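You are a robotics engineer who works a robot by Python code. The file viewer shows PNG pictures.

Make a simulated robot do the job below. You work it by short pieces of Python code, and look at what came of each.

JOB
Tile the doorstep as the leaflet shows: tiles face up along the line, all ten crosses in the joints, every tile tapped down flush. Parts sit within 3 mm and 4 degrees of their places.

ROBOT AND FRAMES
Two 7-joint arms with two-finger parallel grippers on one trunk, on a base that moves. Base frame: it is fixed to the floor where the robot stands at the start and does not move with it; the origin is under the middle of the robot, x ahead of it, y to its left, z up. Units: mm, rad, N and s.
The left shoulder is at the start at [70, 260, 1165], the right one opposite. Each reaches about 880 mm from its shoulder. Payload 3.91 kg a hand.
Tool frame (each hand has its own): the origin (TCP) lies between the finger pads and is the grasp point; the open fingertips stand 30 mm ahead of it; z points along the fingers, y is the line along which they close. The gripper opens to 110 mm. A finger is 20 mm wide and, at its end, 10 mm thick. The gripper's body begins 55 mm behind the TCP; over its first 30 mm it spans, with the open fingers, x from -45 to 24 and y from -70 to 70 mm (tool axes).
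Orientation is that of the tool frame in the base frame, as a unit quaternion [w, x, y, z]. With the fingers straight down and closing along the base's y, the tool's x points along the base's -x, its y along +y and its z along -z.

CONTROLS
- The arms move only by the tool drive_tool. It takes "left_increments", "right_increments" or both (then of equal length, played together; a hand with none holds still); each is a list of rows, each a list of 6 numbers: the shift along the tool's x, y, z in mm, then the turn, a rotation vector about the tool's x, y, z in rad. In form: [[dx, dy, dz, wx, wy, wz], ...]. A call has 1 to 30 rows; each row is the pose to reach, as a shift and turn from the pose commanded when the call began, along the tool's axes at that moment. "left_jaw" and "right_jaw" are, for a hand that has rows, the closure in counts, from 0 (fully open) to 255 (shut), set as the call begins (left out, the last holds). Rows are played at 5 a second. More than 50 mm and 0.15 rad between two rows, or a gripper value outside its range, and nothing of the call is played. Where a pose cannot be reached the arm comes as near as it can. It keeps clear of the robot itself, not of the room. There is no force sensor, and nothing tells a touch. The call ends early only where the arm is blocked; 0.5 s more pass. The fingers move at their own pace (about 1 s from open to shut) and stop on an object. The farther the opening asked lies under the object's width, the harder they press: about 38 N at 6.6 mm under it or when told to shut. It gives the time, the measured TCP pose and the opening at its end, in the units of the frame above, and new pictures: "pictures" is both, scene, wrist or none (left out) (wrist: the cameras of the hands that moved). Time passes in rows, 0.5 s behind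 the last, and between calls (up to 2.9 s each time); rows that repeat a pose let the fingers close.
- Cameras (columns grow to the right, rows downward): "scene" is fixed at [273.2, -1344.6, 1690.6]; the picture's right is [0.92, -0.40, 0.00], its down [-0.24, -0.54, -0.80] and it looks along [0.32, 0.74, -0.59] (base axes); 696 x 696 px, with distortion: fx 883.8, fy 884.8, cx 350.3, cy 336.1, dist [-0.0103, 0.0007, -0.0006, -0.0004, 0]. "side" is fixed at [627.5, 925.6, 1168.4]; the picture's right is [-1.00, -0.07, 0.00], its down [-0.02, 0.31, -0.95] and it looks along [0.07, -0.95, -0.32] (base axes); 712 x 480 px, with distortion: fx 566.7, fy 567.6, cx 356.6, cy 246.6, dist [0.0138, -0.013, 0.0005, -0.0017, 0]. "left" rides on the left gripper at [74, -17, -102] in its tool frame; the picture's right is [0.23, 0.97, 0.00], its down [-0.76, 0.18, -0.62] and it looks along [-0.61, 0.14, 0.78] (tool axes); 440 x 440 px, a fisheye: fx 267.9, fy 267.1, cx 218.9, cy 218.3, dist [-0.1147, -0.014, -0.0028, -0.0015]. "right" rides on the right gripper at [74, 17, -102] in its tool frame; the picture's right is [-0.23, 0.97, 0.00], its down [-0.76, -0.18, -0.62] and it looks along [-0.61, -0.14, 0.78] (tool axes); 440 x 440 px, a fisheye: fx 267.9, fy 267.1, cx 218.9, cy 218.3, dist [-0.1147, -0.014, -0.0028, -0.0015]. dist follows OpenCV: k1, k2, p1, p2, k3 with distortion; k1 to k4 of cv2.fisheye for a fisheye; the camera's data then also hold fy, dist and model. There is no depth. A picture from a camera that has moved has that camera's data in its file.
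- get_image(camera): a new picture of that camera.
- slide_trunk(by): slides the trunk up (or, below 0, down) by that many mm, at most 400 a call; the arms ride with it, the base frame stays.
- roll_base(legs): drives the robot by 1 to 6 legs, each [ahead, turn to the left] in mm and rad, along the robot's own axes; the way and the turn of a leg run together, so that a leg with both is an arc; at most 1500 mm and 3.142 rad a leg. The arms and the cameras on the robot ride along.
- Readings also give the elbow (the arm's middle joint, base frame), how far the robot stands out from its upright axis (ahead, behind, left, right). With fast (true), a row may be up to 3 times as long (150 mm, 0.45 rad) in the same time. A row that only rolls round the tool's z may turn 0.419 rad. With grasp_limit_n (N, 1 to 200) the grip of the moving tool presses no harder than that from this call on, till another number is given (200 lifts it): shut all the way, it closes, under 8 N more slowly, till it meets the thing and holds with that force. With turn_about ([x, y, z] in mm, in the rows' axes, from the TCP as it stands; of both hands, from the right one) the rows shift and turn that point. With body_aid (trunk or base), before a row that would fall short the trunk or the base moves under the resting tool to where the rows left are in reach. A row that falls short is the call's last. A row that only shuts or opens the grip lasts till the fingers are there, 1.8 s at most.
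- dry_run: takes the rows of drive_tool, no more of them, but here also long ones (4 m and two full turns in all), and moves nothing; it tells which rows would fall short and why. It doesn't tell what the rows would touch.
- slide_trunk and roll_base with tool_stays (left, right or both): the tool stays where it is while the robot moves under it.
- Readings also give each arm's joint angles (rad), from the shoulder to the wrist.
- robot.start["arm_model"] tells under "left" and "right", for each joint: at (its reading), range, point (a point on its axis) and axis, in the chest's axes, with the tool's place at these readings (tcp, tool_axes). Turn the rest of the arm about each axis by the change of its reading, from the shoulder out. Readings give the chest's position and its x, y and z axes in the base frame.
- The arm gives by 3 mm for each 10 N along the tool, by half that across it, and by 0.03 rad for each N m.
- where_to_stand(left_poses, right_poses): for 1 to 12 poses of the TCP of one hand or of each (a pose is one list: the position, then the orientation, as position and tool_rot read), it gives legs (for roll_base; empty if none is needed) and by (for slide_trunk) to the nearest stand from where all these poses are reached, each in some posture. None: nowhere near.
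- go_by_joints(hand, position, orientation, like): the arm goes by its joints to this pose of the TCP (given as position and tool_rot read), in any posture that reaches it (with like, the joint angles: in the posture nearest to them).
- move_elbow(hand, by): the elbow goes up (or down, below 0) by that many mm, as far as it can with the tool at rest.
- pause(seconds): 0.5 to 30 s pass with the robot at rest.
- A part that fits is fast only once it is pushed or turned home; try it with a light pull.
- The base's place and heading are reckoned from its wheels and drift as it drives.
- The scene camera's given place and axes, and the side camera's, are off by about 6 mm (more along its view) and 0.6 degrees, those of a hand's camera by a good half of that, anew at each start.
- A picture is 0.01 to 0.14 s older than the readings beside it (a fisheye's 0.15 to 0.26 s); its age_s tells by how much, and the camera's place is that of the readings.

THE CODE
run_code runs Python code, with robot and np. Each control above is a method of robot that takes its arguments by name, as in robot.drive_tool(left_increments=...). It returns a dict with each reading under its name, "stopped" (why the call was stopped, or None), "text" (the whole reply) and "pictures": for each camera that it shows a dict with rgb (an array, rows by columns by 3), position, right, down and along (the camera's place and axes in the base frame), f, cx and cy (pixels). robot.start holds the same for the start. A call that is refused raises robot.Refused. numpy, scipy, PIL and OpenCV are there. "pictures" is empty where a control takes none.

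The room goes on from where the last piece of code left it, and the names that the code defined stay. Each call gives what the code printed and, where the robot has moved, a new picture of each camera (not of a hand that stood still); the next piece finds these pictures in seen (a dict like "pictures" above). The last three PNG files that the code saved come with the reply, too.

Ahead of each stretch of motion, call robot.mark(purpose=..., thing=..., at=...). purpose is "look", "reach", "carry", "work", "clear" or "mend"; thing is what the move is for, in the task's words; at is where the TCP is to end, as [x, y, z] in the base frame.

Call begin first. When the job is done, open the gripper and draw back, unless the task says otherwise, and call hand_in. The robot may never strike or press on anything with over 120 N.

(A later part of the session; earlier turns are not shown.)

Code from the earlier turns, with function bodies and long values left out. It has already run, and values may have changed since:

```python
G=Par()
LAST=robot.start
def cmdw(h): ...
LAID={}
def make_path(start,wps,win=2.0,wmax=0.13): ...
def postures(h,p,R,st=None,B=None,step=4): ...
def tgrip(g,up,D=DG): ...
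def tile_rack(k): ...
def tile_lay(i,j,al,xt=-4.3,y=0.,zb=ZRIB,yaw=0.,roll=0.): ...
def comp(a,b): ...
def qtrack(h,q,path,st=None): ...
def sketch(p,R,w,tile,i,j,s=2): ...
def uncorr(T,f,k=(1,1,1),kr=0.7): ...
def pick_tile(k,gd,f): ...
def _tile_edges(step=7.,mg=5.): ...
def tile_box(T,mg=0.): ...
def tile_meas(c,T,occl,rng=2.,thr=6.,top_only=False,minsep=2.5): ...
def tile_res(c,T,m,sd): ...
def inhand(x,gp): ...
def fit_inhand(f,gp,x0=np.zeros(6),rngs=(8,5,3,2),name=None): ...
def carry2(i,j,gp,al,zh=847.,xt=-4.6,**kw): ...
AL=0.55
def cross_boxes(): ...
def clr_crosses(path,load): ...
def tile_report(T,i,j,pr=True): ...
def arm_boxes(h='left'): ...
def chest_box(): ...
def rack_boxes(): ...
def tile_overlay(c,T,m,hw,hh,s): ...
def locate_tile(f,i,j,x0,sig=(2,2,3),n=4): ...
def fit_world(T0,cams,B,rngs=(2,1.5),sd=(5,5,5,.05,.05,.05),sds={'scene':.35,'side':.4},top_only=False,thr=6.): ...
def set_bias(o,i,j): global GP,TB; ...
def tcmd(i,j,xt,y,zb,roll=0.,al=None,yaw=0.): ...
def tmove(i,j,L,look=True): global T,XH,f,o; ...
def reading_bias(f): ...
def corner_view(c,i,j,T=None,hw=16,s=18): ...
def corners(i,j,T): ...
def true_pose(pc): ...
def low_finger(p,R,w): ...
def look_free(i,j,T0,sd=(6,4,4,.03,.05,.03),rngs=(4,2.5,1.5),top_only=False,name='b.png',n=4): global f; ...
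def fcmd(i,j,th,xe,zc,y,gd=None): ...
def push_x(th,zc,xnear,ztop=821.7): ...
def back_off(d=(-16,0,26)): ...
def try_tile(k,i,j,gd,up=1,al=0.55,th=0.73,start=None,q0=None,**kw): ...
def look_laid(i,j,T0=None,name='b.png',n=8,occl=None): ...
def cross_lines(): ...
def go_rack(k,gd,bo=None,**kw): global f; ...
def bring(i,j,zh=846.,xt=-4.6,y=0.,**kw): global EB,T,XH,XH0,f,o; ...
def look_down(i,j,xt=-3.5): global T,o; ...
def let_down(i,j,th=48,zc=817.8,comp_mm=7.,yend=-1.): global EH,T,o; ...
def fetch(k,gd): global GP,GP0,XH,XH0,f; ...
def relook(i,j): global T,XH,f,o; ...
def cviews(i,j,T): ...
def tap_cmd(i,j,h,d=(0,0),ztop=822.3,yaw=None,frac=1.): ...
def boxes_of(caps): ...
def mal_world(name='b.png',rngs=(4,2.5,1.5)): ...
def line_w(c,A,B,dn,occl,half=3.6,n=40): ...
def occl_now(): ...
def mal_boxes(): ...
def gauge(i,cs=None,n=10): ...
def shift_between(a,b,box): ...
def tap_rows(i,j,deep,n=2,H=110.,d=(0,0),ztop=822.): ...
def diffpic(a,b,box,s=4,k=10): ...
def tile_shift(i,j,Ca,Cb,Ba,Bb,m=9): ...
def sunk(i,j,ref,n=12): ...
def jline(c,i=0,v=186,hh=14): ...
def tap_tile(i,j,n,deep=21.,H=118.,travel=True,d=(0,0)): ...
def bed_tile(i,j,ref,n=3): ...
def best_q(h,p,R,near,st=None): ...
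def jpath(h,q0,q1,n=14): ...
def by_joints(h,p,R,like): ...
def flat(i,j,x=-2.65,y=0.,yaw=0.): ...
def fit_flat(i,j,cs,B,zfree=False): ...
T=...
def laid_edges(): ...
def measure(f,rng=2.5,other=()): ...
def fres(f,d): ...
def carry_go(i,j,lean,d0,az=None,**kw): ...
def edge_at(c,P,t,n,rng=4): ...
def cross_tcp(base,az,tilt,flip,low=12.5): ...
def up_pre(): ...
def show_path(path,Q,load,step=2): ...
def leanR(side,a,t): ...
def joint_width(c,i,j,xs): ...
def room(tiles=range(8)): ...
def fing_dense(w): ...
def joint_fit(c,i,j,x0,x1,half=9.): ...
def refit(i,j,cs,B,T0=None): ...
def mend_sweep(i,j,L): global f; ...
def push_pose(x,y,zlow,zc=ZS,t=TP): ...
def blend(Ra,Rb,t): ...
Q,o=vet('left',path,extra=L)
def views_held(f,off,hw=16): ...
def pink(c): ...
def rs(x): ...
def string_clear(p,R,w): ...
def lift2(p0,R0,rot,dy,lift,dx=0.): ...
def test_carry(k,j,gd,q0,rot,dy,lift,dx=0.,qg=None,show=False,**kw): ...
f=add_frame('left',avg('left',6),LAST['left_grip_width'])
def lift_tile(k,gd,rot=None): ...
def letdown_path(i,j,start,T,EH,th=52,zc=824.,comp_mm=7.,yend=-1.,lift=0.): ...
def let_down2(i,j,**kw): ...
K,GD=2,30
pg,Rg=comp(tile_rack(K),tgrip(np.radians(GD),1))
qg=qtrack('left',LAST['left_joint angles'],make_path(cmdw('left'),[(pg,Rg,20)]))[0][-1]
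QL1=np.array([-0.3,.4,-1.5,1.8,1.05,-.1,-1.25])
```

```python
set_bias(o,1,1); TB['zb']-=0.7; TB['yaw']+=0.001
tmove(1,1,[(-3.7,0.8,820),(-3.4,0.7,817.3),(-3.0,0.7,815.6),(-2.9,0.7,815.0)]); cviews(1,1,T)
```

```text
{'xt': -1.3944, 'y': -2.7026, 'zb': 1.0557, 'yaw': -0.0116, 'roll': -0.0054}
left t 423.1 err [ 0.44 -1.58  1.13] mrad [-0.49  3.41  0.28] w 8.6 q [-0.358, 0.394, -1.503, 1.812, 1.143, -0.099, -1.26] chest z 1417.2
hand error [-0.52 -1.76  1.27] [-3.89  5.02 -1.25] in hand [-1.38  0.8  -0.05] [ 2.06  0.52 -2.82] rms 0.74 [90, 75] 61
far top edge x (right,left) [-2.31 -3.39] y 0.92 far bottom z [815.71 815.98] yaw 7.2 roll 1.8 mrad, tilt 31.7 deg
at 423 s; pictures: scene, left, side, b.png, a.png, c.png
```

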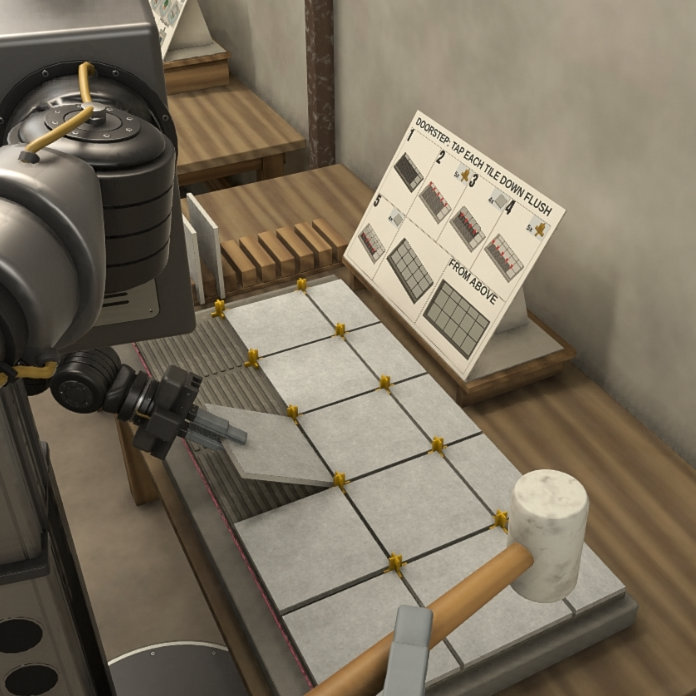

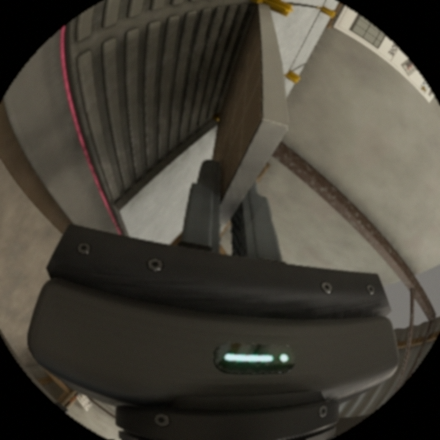

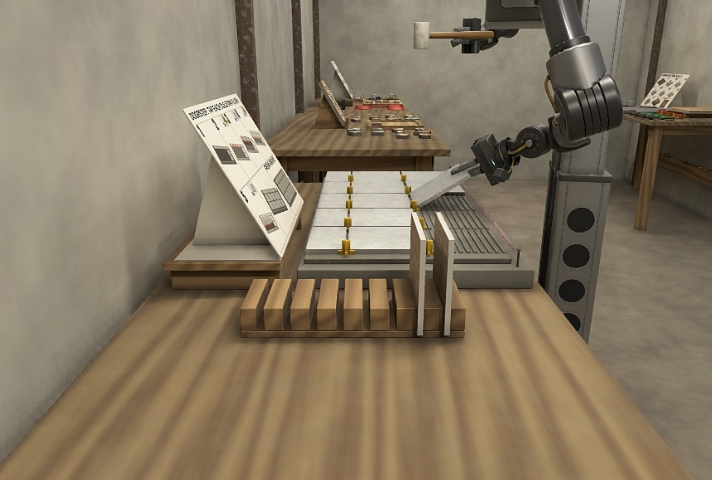

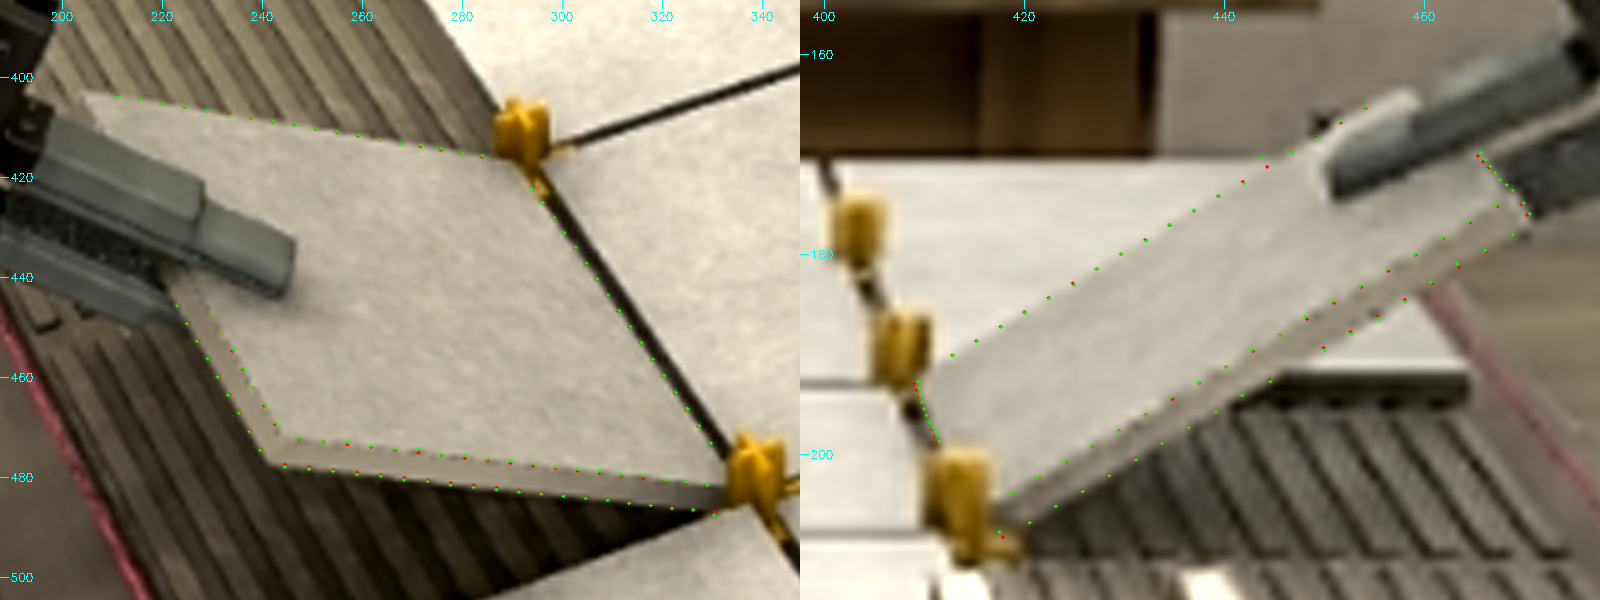

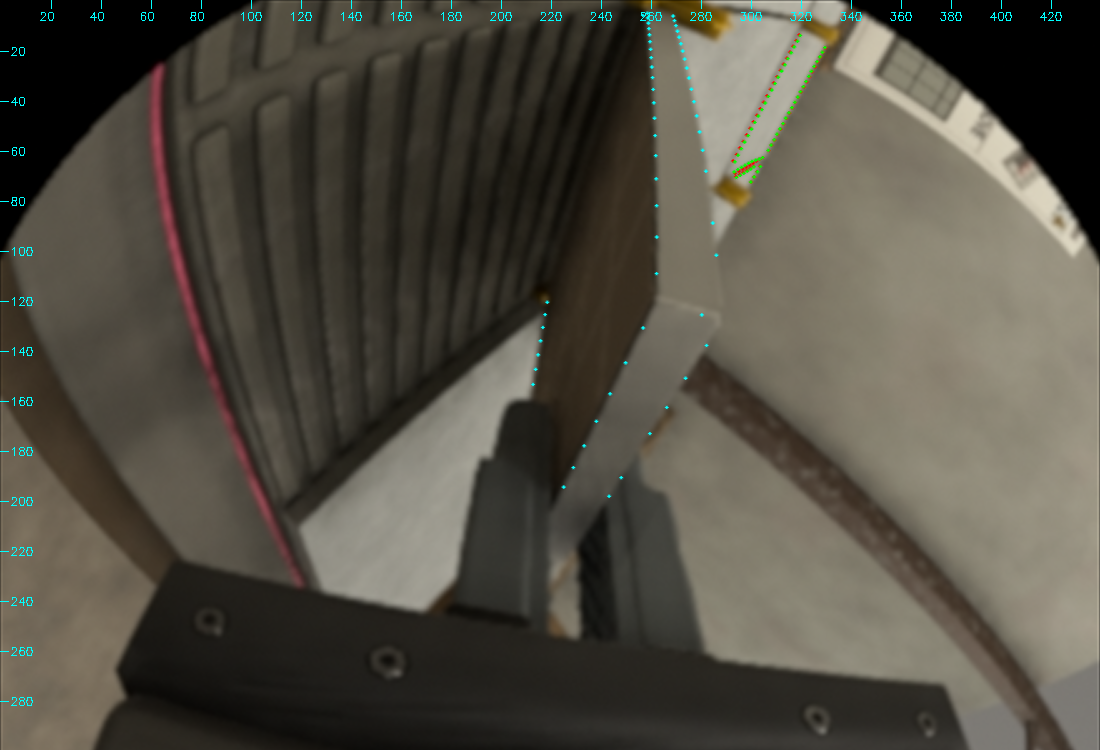

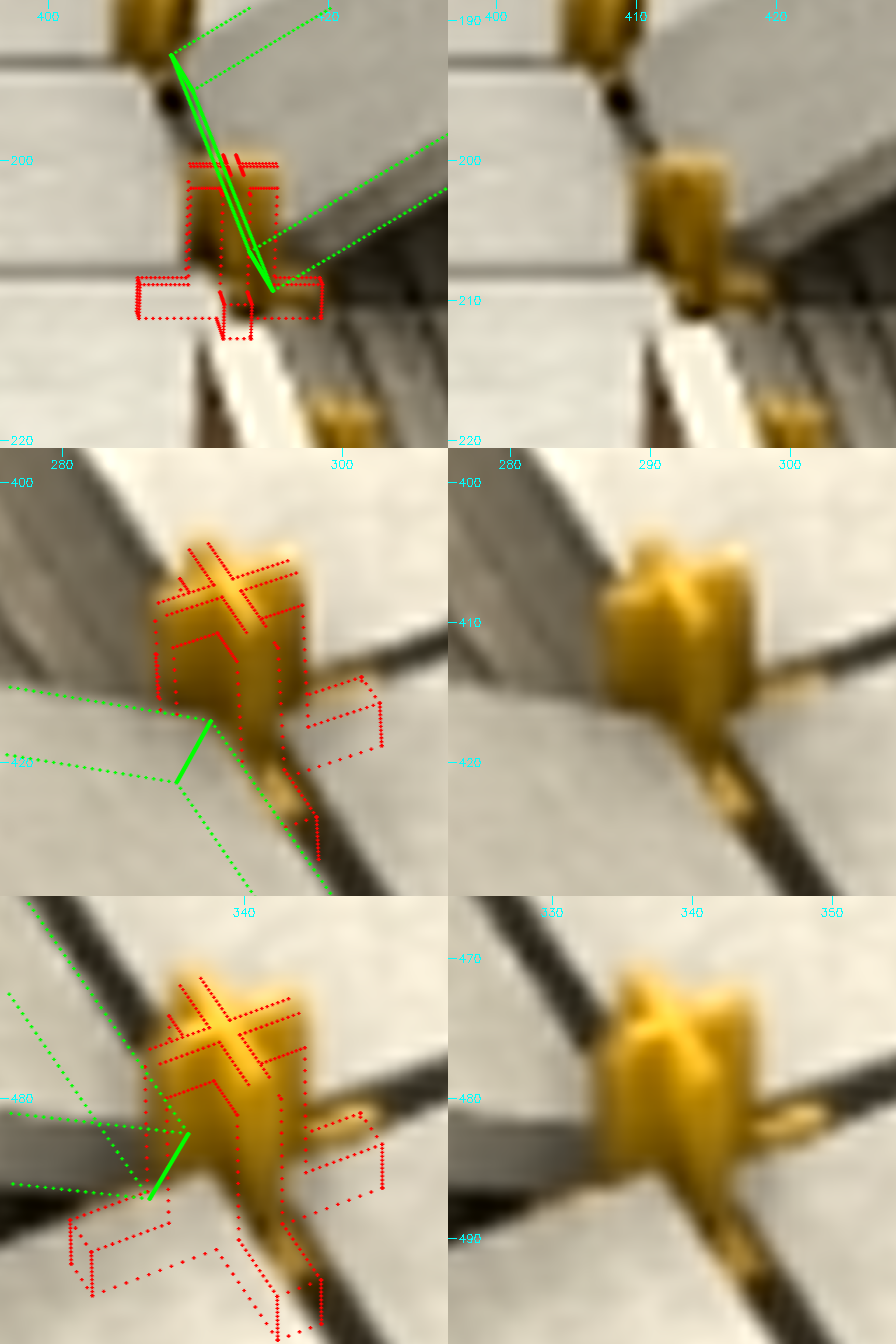

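```python
EH=np.array([-0.2,-2.0,1.0,-0.004,0.002,-0.003])
let_down2(1,1,th=52,zc=824.2,yend=-3.)
```

```text
after opening: lowest 820.8 corner -125.6871594996814 -0.5446615774595784 to -160.96092661074772
string [ 5.8  6.5  9.2 12.2 15.1 13.4  8.   2.2  5.4  7.2]
left 15 rows: joint margin 0.33@0, chest 80@0, arm-room 142@5, hand-room 52@5, load-room -1@5, miss 0.0 mm 0.000 rad end q [-0.32  0.45 -1.47  1.99  1.01 -0.49 -1.14] max dq 0.13
dry: every row is in reach
left t 427.3 err [-0.4  -1.24 -1.76] mrad [-1.55 -3.13  1.3 ] w 109.6 q [-0.325, 0.447, -1.477, 1.984, 1.016, -0.48, -1.141] chest z 1415.9
rms 0.28 [51, 58]
far top edge x (right,left) [-2.01 -2.56] y 0.93 far bottom z [813.61 813.96] yaw 3.7 roll 2.3 mrad, tilt 0.1 deg
local [-1.96 -3.18 -2.67] [-3.49 -6.43  0.34] sd [0.52 0.4  0.34] rms 0.85 n 151
(np.float64(820.1654743817204), array([-317.63,  228.7 ,  826.39]))
at 427 s; pictures: scene, left, side, b.png
```

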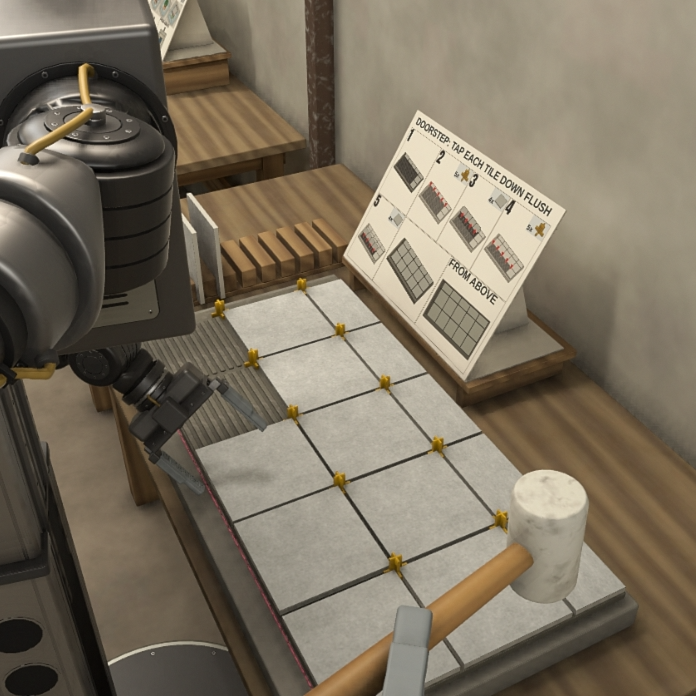

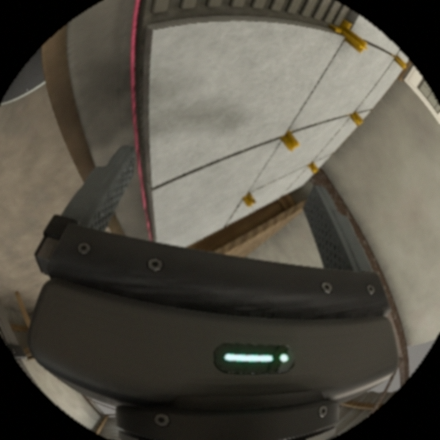

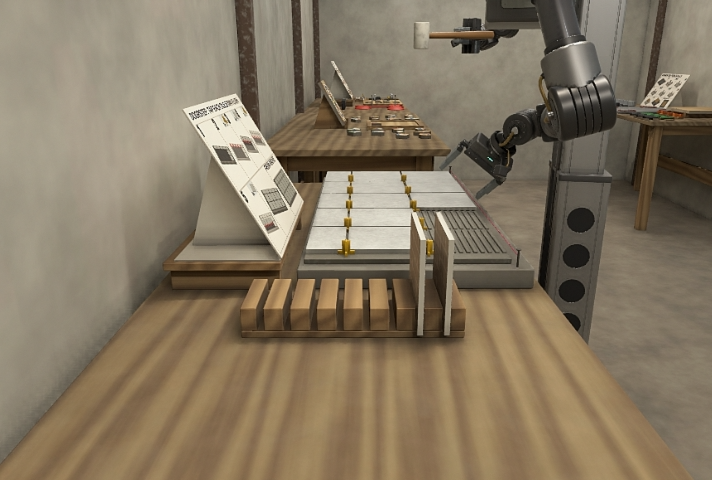

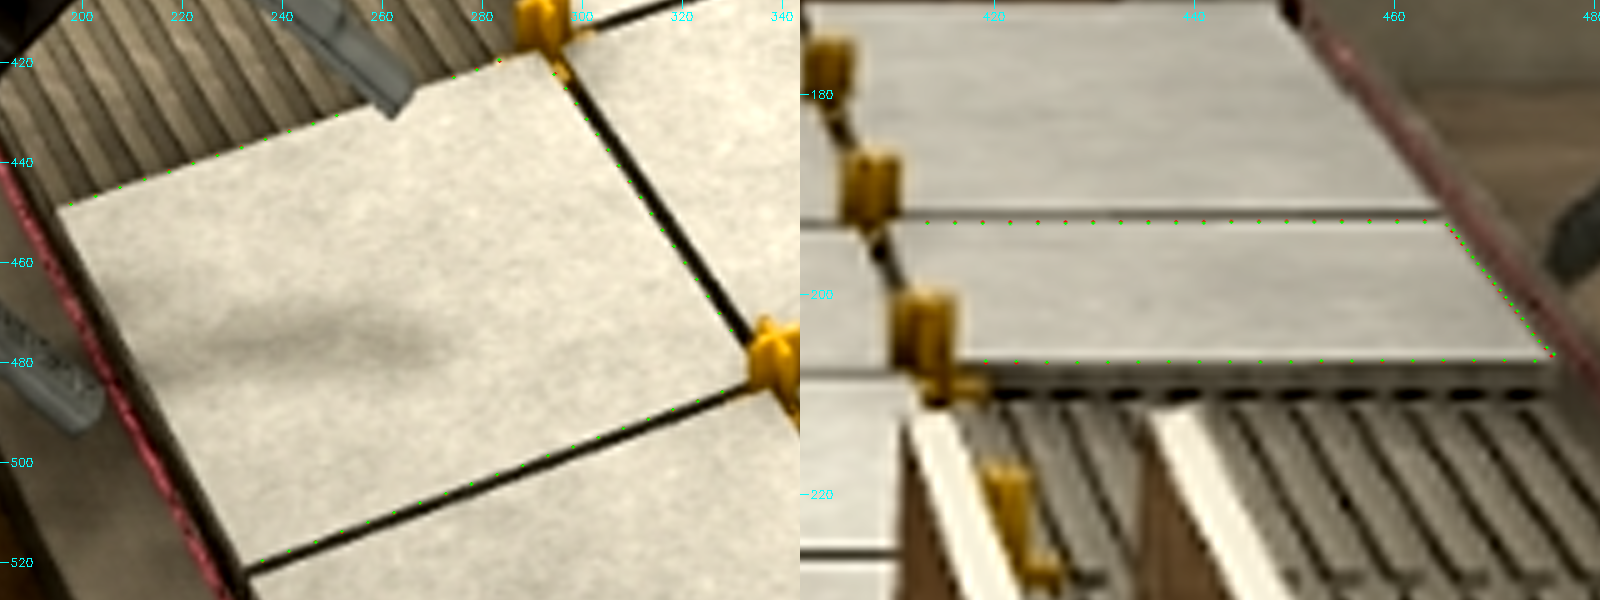

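```python
LAID[1,1]=T; cviews(1,1,T)
bo=back_off((-6,0,36)); e_=G.v[f['key']]; print([round(string_clear(p+e_[:3],R,110),1) for p,R in bo])
K,GD=1,30
go_rack(K,GD,bo)
```

```text
[np.float64(10.7), np.float64(28.4), np.float64(37.9)]
cost 0.42 left 28 rows: joint margin 0.23@25, chest 90@0, arm-room 166@27, hand-room 82@7, load-room 21@27, miss 0.0 mm 0.000 rad end q [ 0.77  1.47 -1.58  1.93 -1.17 -0.76 -2.43] max dq 0.13
dry: every row is in reach
[41. 33. 27. 30. 35. 41. 45. 43. 41. 40. 40. 41. 43. 41. 37. 40. 51. 61. 67. 64. 68. 58. 25. 23. 39. 39. 26. 20.]
left t 434.4 err [ 2.32 -1.01 -0.5 ] mrad [ 0.5   2.01 -4.8 ] w 24.9 q [0.717, 1.464, -1.515, 1.925, -1.182, -0.759, -2.433] chest z 1415.4
local [ 3.94 -1.55  2.07] [ 0.62  2.23 -4.03] sd [0.19 0.39 0.38] rms 0.40 n 53
at 434 s; pictures: scene, left, side, c.png, a.png
```

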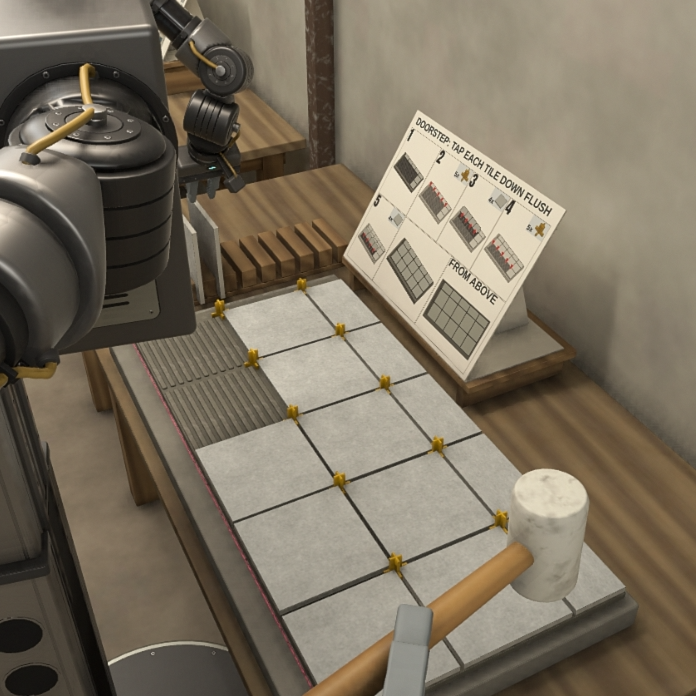

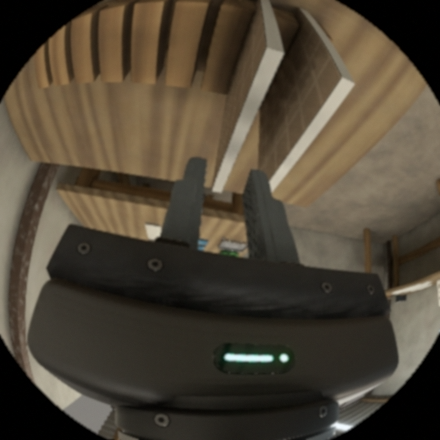

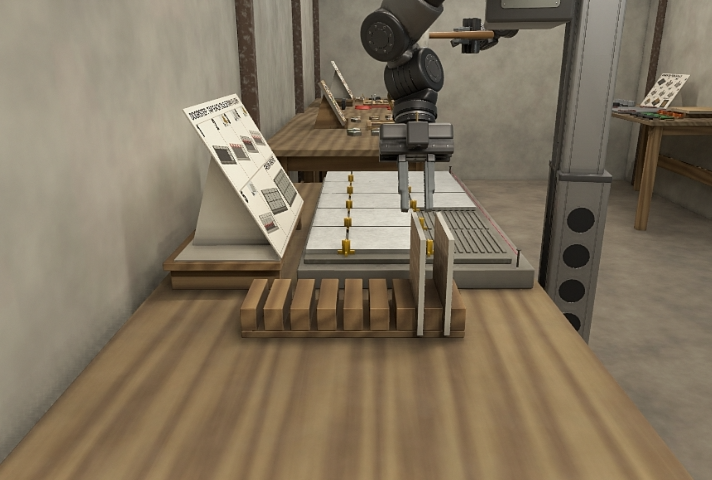

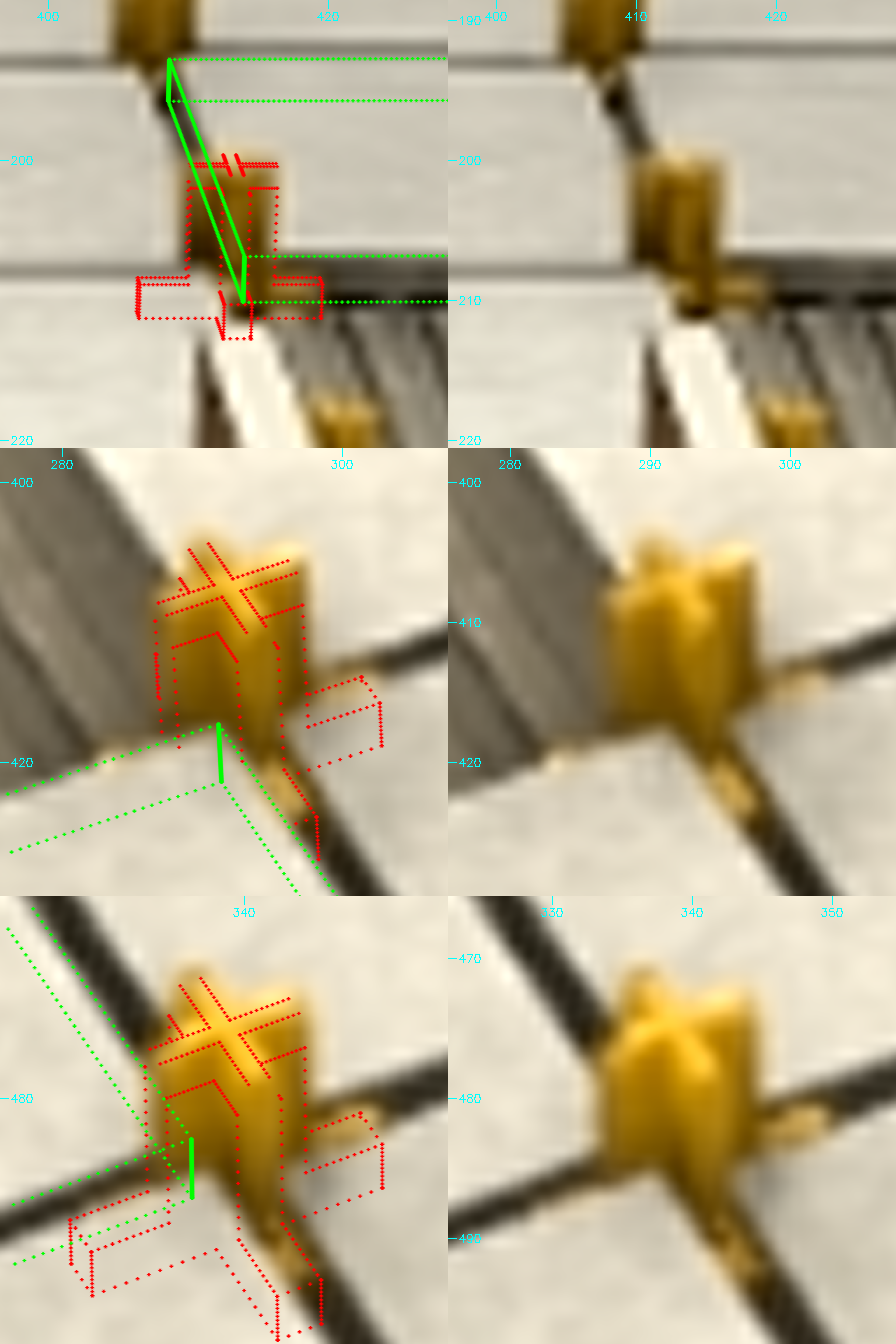

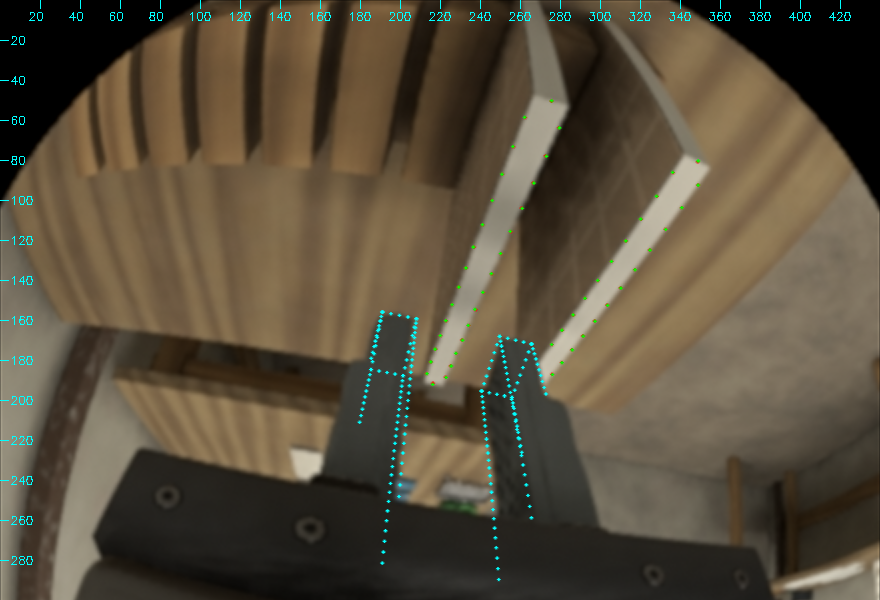

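```python
pg,Rg=comp(tile_rack(K),tgrip(np.radians(GD),1)); qg=qtrack('left',LAST['left_joint angles'],make_path(cmdw('left'),[(pg,Rg,20)]))[0][-1]
postures('left',*comp(tile_lay(1,2,AL,zb=846),tgrip(np.radians(30),1)),B=room([0]),step=3)
QL2=np.array([-0.6,.7,-1.25,2.0,1.0,.1,-1.35])
for L_ in[(-0.45,-170,95,0)]:
    _=test_carry(K,2,GD,qg,*L_,qg=QL2,show=True)
```

```text
[-0.91 -0.37  0.74  2.   -1.17  0.06 -1.56] elbow [ 112. -359. 1176.] mg 0.03 chest -55 room 176
[-1.   -0.26  0.54  2.02 -0.95  0.1  -1.52] elbow [  90. -320. 1193.] mg 0.14 chest -30 room 176
[-1.06 -0.13  0.35  2.03 -0.73  0.13 -1.48] elbow [  77. -276. 1207.] mg 0.09 chest -0 room 176
[-1.1   0.    0.18  2.04 -0.51  0.16 -1.43] elbow [  74. -229. 1217.] mg 0.05 chest 30 room 176
[-1.11  0.14  0.02  2.04 -0.29  0.17 -1.39] elbow [  81. -183. 1223.] mg 0.04 chest 51 room 176
[-1.1   0.28 -0.15  2.04 -0.07  0.18 -1.34] elbow [  96. -139. 1225.] mg 0.05 chest 72 room 176
[-1.07  0.41 -0.33  2.04  0.15  0.18 -1.29] elbow [ 120.  -99. 1222.] mg 0.08 chest 91 room 176
[-1.    0.53 -0.53  2.04  0.36  0.17 -1.24] elbow [ 151.  -65. 1215.] mg 0.15 chest 108 room 176
[-0.9   0.64 -0.75  2.03  0.58  0.15 -1.2 ] elbow [ 189.  -38. 1204.] mg 0.25 chest 122 room 176
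[-0.76  0.73 -1.01  2.02  0.8   0.12 -1.15] elbow [ 230.  -20. 1189.] mg 0.39 chest 132 room 176
[-0.59  0.79 -1.3   2.01  1.02  0.09 -1.11] elbow [ 274.  -12. 1172.] mg 0.44 chest 138 room 176
[-0.38  0.8  -1.62  2.    1.24  0.04 -1.08] elbow [ 318.  -14. 1152.] mg 0.23 chest 140 room 176
[-0.19  0.77 -1.94  1.98  1.46 -0.01 -1.05] elbow [ 360.  -27. 1132.] mg 0.01 chest 136 room 176
[ 2.28  2.46  2.31  2.03  0.66  0.14 -1.18] elbow [ 202.  -31. 1199.] mg 0.10 chest 126 room 176
[ 2.43  2.39  2.04  2.02  0.88  0.11 -1.14] elbow [ 244.  -16. 1184.] mg 0.18 chest 135 room 176
[ 2.62  2.34  1.73  2.01  1.09  0.07 -1.1 ] elbow [ 289.  -12. 1165.] mg 0.22 chest 139 room 176
[ 2.83  2.35  1.41  1.99  1.31  0.03 -1.07] elbow [ 332.  -18. 1145.] mg 0.14 chest 139 room 176
cost 0.40 left 33 rows: joint margin 0.16@7, chest 140@32, arm-room 122@0, hand-room 37@0, load-room -21@1, miss 0.0 mm 0.000 rad end q [-0.38  0.8  -1.63  2.    1.24  0.04 -1.08] max dq 0.18
   twist 0.50 room 38 crosses 21
[[   0.65    1.39   -1.56    1.8    -1.01   -0.78   -2.52  589.85   80.04  923.53  -22.4   102.9     0.  ]
 [   0.7     1.46   -1.53    1.9    -1.12   -0.75   -2.46  589.99   78.03  960.6     2.35   98.89    0.02]
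 [   0.78    1.57   -1.45    2.09   -1.2    -0.57   -2.42  592.8    37.59 1012.17   40.04   60.81    0.19]
 [   0.84    1.51   -1.39    2.27   -1.3    -0.47   -2.21  598.81  -49.61 1028.94   42.66   54.96    0.36]
 [   0.85    1.48   -1.38    2.33   -1.29   -0.34   -2.03  585.13  -93.9  1031.07   41.6    23.92    0.47]
 [   0.82    1.51   -1.4     2.29   -1.2    -0.19   -1.9   558.16 -104.3  1024.61   38.35   37.39    0.5 ]
 [   0.78    1.53   -1.43    2.25   -1.09   -0.05   -1.76  539.59 -123.32 1020.28   40.89   70.84    0.5 ]
 [   0.72    1.53   -1.48    2.22   -0.91    0.06   -1.62  528.83 -153.78 1010.55   41.36   59.43    0.48]
 [   0.62    1.5    -1.55    2.19   -0.65    0.13   -1.49  520.8  -193.76  995.95   40.52   66.33    0.44]
 [   0.49    1.44   -1.62    2.17   -0.34    0.15   -1.38  511.72 -235.88  980.07   40.86   73.95    0.38]
 [   0.34    1.37   -1.68    2.15    0.01    0.15   -1.31  501.68 -273.91  967.32   44.55   48.45    0.31]
 [   0.16    1.27   -1.72    2.14    0.35    0.12   -1.26  491.17 -303.84  960.2    51.62   45.47    0.23]
 [  -0.02    1.15   -1.72    2.14    0.66    0.1    -1.24  480.31 -323.11  958.63   59.4    47.84    0.15]
 [  -0.19    1.03   -1.7     2.14    0.93    0.07   -1.22  468.22 -332.23  960.85   65.13   49.12    0.07]
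 [  -0.34    0.91   -1.67    2.15    1.16    0.05   -1.21  453.41 -331.99  964.71   66.51   48.23    0.02]
 [  -0.39    0.82   -1.64    2.08    1.26    0.04   -1.14  444.73 -329.2   947.1    45.77   27.38    0.  ]
 [  -0.38    0.8    -1.63    2.      1.24    0.04   -1.08  444.73 -329.2   926.71   25.37    7.01    0.  ]]
at 434 s; pictures: none, as the robot has not moved
```

```python
LIFT=(-0.45,-170,106)
fetch(K,GD)
QLAY=np.array([-0.55,.79,-1.35,2.0,1.05,.08,-1.1]); TB0=dict(xt=-1.0,y=-2.2,zb=-1.2,yaw=-0.005)
bring(1,2,y=0.7)
```

```text
left 4 rows: joint margin 0.32@0, chest 192@3, arm-room 113@3, hand-room 32@3, load-room 2@3, miss 0.0 mm 0.000 rad end q [ 0.63  1.38 -1.57  1.79 -0.98 -0.78 -2.53] max dq 0.07
left t 436.9 err [ 2.61 -0.97 -1.36] mrad [-1.14 -1.69 -0.14] w 8.8 q [0.721, 1.379, -1.676, 1.794, -0.969, -0.777, -2.508] chest z 1414.8
local [ 3.96 -2.54 -0.82] [ 0.56 -1.72  0.5 ] sd [0.45 0.54 0.44] rms 0.42 n 14
grip [-71.07   8.39  -0.31] nominal [-72.93   6.92   0.  ] turn [-3.32  3.29  0.1 ]
left 9 rows: joint margin 0.13@8, chest 192@0, arm-room 120@0, hand-room 36@0, load-room -22@1, miss 0.0 mm 0.000 rad end q [ 0.98  1.48 -1.45  2.38 -1.33 -0.41 -2.09] max dq 0.12
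[-21. -22.   2.  29.  36.  36.  38.  54.  56.] [103. 103.  99.  83.  66.  68.  62.  53.  50.]
dry: every row is in reach
left t 440.0 err [-0.4  -0.76 -1.68] mrad [ 2.75  0.66 -1.48] w 8.8 q [0.918, 1.484, -1.395, 2.382, -1.34, -0.415, -2.082] chest z 1414.8
in hand [-2.89 -0.95 -0.12] [4.79 3.25 3.59] sd [0.56 0.39 0.16] [1.31 1.2  3.11] rms 0.53 n 77
cost 0.40 left 26 rows: joint margin 0.13@0, chest 140@25, arm-room 160@12, hand-room 86@25, load-room 30@25, miss 0.0 mm 0.000 rad end q [-0.35  0.81 -1.68  2.    1.29  0.03 -1.06] max dq 0.18
twist 0.50 room 41 crosses [48. 49. 49. 49. 44. 29. 13.  8.]
dry: every row is in reach
left t 445.6 err [-0.42 -3.71 -1.02] mrad [-2.15 10.71 -6.17] w 8.8 q [-0.419, 0.805, -1.557, 2.002, 1.196, 0.044, -1.075] chest z 1415.6
in hand [-3.71 -0.34 -0.07] [ 1.36  2.82 -5.21] sd [0.59 0.43 0.17] [1.23 1.16 3.1 ] rms 0.63 n 78
hand error [-0.58 -4.08 -0.99] [-4.83  7.12 -6.95] in hand [-3.54 -0.41 -0.16] [1.96 3.41 0.6 ] rms 0.75 [81, 88] 46
far top edge x (right,left) [-6.35 -6.19] y -1.03 far bottom z [846.08 845.68] yaw -1.1 roll -2.7 mrad, tilt 32.0 deg
{'xt': -2.7077, 'y': -3.9442, 'zb': -1.2519, 'yaw': -0.0061, 'roll': -0.0027}
at 446 s; pictures: scene, left, side, b.png, a.png
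```

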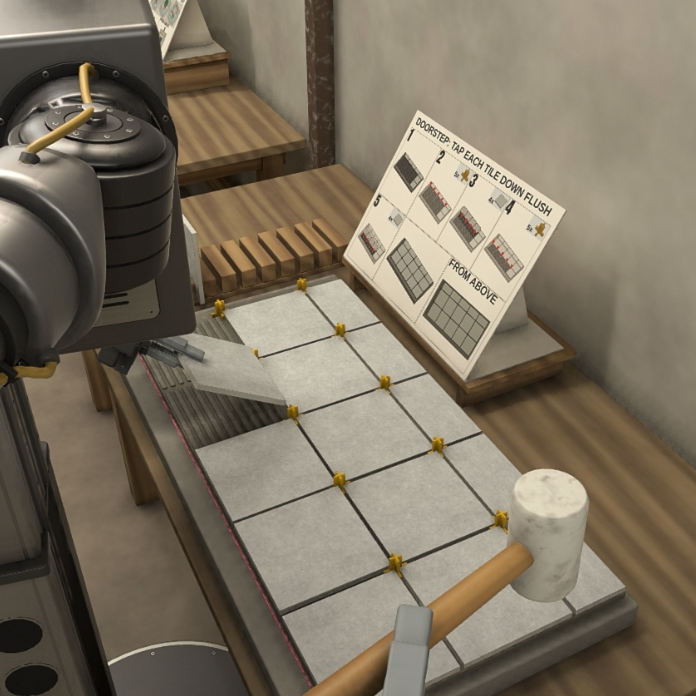

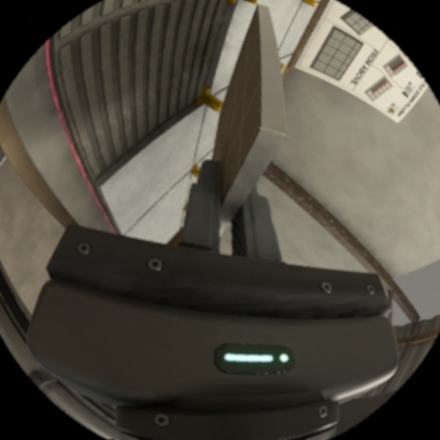

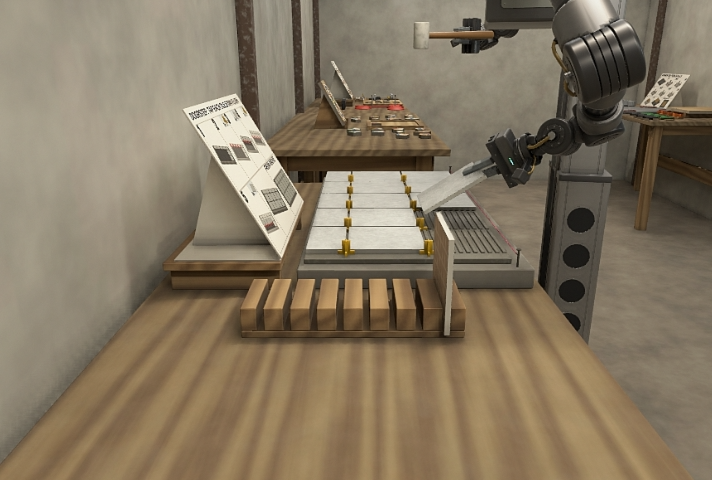

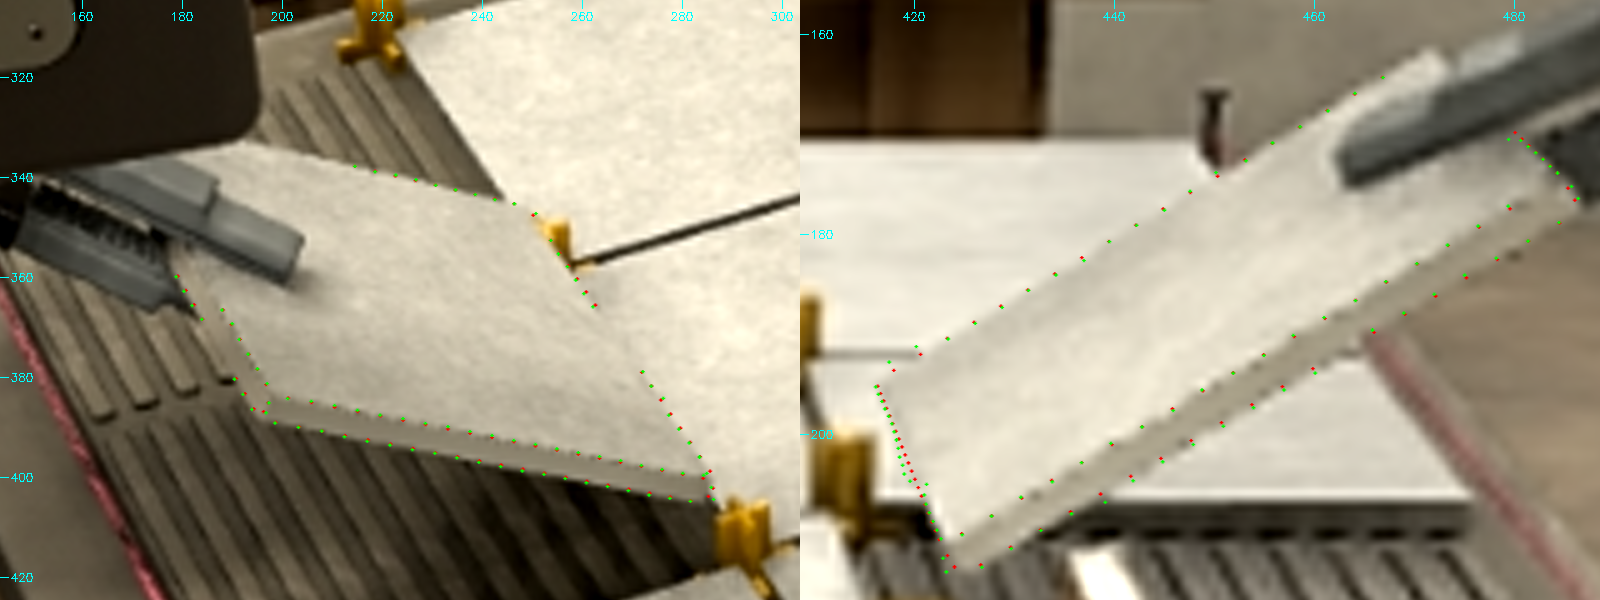

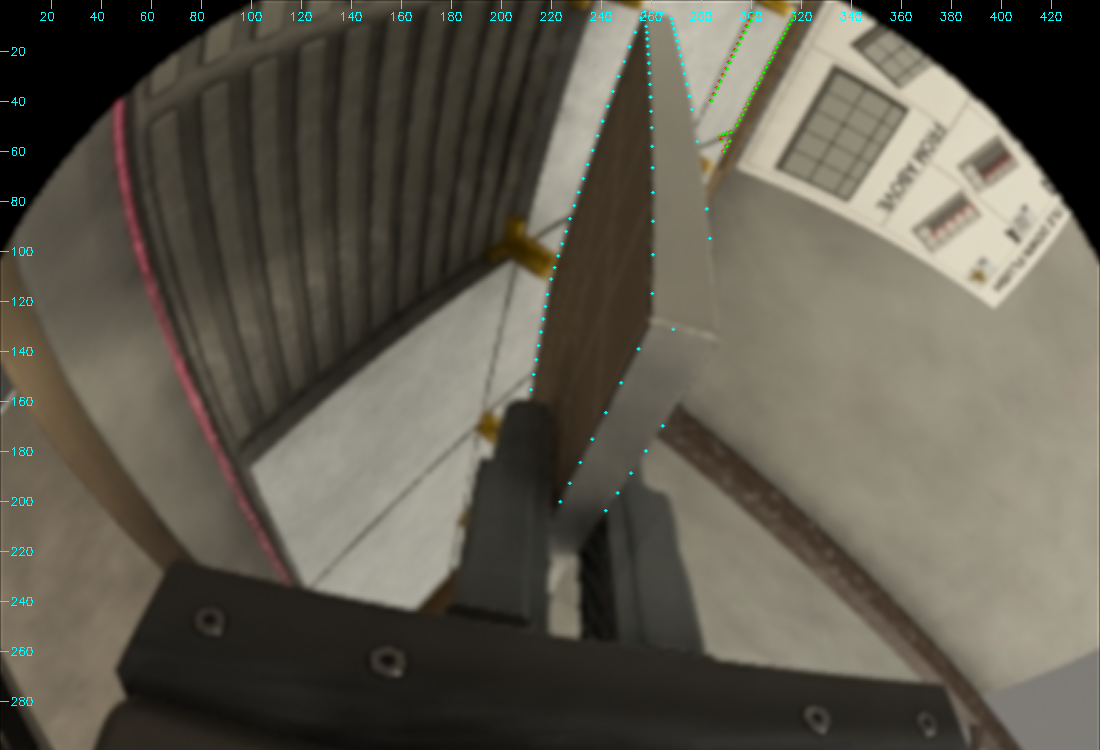

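```python
tmove(1,2,[(-5,0.0,843.5),(-4.1,0.5,841),(-4.0,0.5,839)]); set_bias(o,1,2)
```

```text
left t 446.5 err [ 0.03 -1.44  0.31] mrad [-2.97 -2.25 -4.07] w 8.8 q [-0.415, 0.801, -1.55, 1.969, 1.194, 0.056, -1.052] chest z 1415.6
hand error [-0.77 -2.37 -0.13] [ -6.53  -4.53 -10.35] in hand [-3.47 -0.38 -0.2 ] [2.01 3.89 2.48] rms 0.68 [86, 81] 42
far top edge x (right,left) [-3.35 -3.08] y 1.89 far bottom z [841.19 840.97] yaw -1.8 roll -1.5 mrad, tilt 31.4 deg
{'xt': -1.9637, 'y': -2.5534, 'zb': 0.8952, 'yaw': -0.0079, 'roll': -0.0042}
at 446 s; pictures: scene, left, side, b.png, a.png
```

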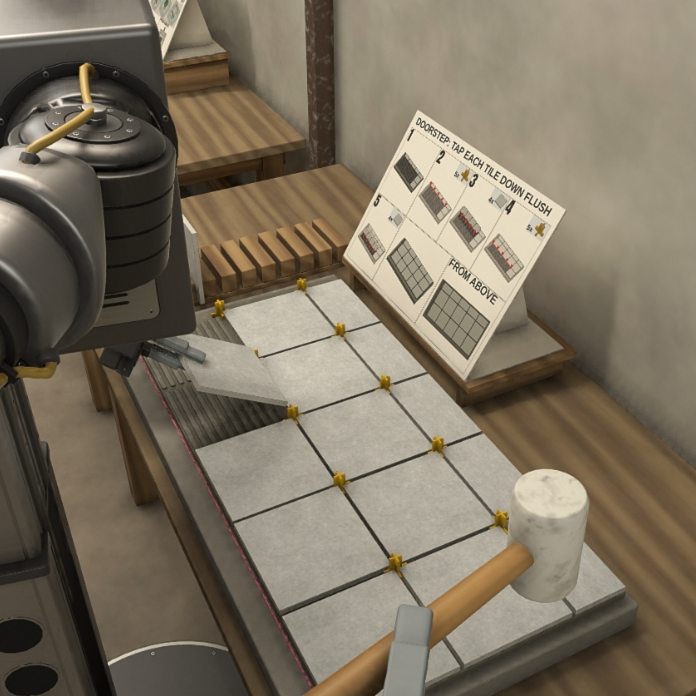

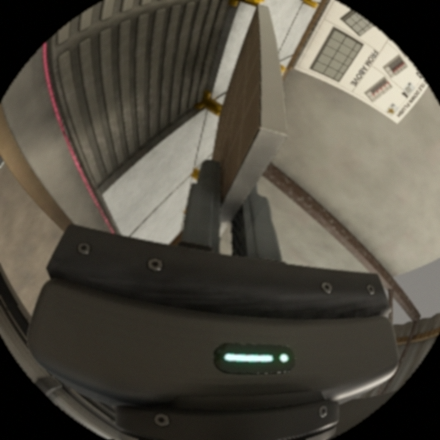

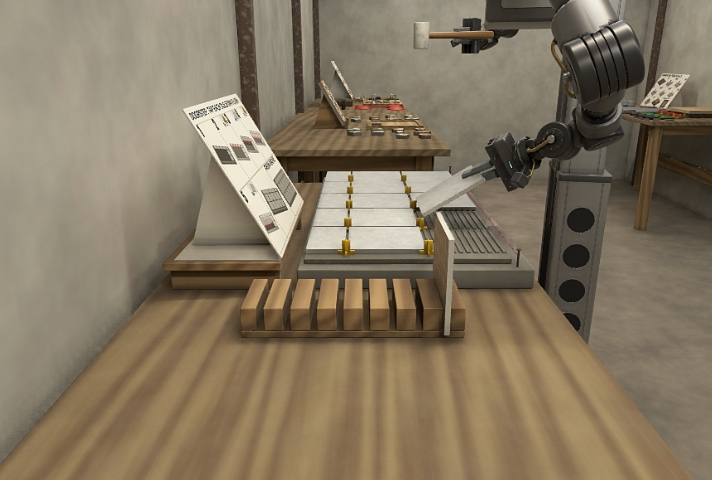

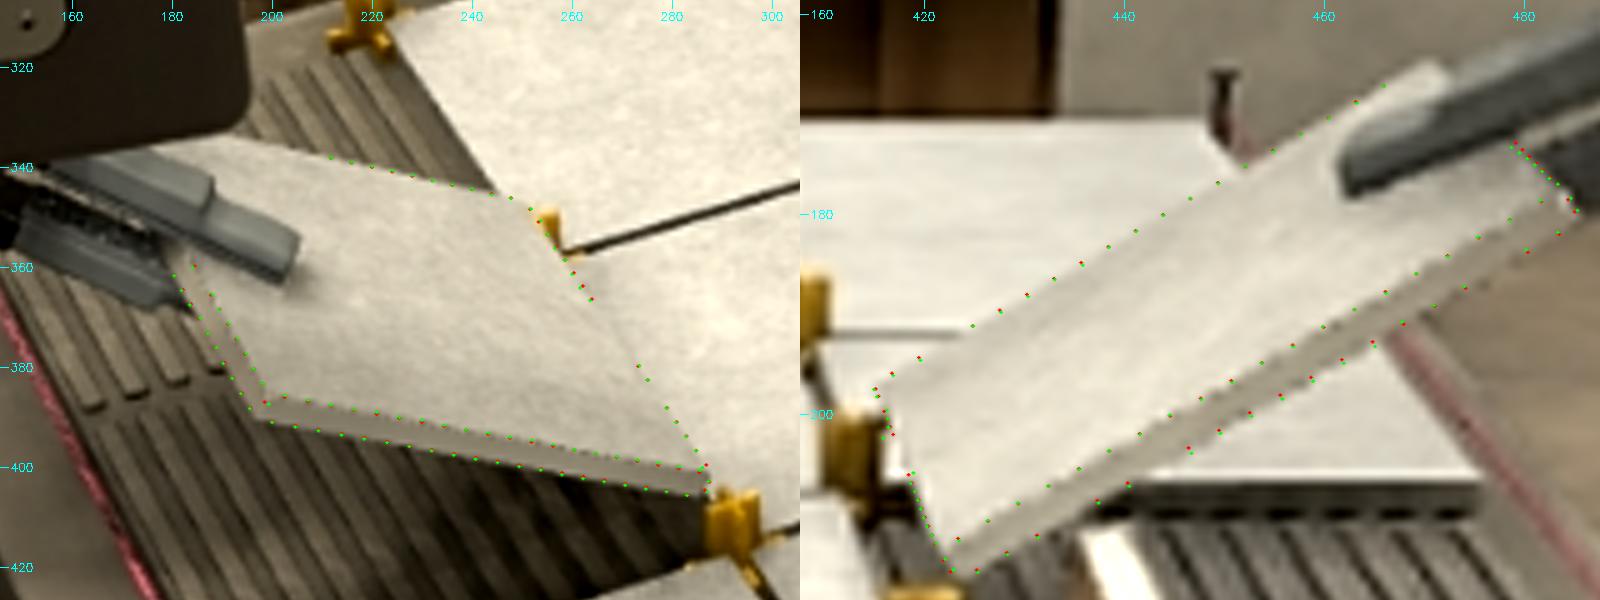

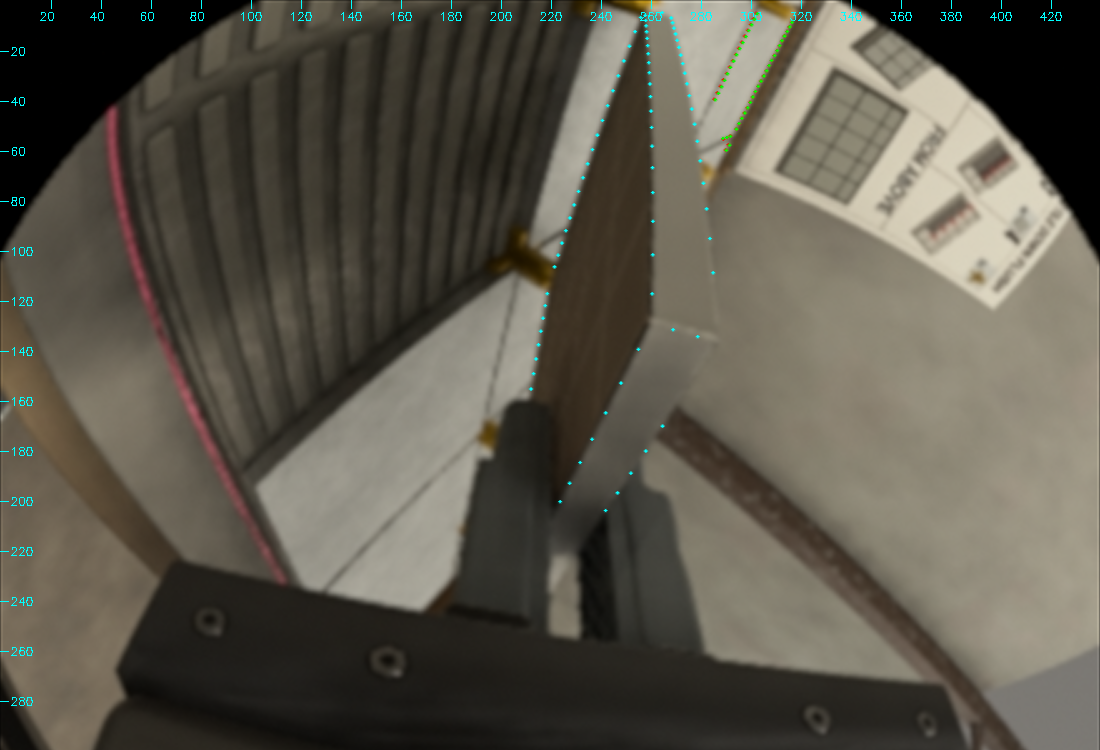

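```python
TB['y']=-2.9; TB['zb']=0.4
tmove(1,2,[(-3.8,0.55,840.3),(-3.9,0.55,837.5),(-3.9,0.55,834),(-3.9,0.55,829.5),(-3.8,0.55,825),(-3.7,0.55,821.5)]); cviews(1,2,T)
```

```text
left t 448.1 err [-0.02 -1.97  3.05] mrad [ 23.93 -29.34   0.26] w 10.0 q [-0.415, 0.759, -1.531, 1.885, 1.204, 0.077, -1.038] chest z 1416.8
hand error [-3.18 -2.46  2.14] [ 24.05 -37.68   1.18] in hand [-3.24 -2.31 -1.88] [  1.58 -21.03  19.55] rms 1.30 [58, 53] 42
far top edge x (right,left) [-0.67 -4.78] y 4.78 far bottom z [827.   832.34] yaw 27.5 roll 35.6 mrad, tilt 27.9 deg
at 448 s; pictures: scene, left, side, b.png, a.png, c.png
```

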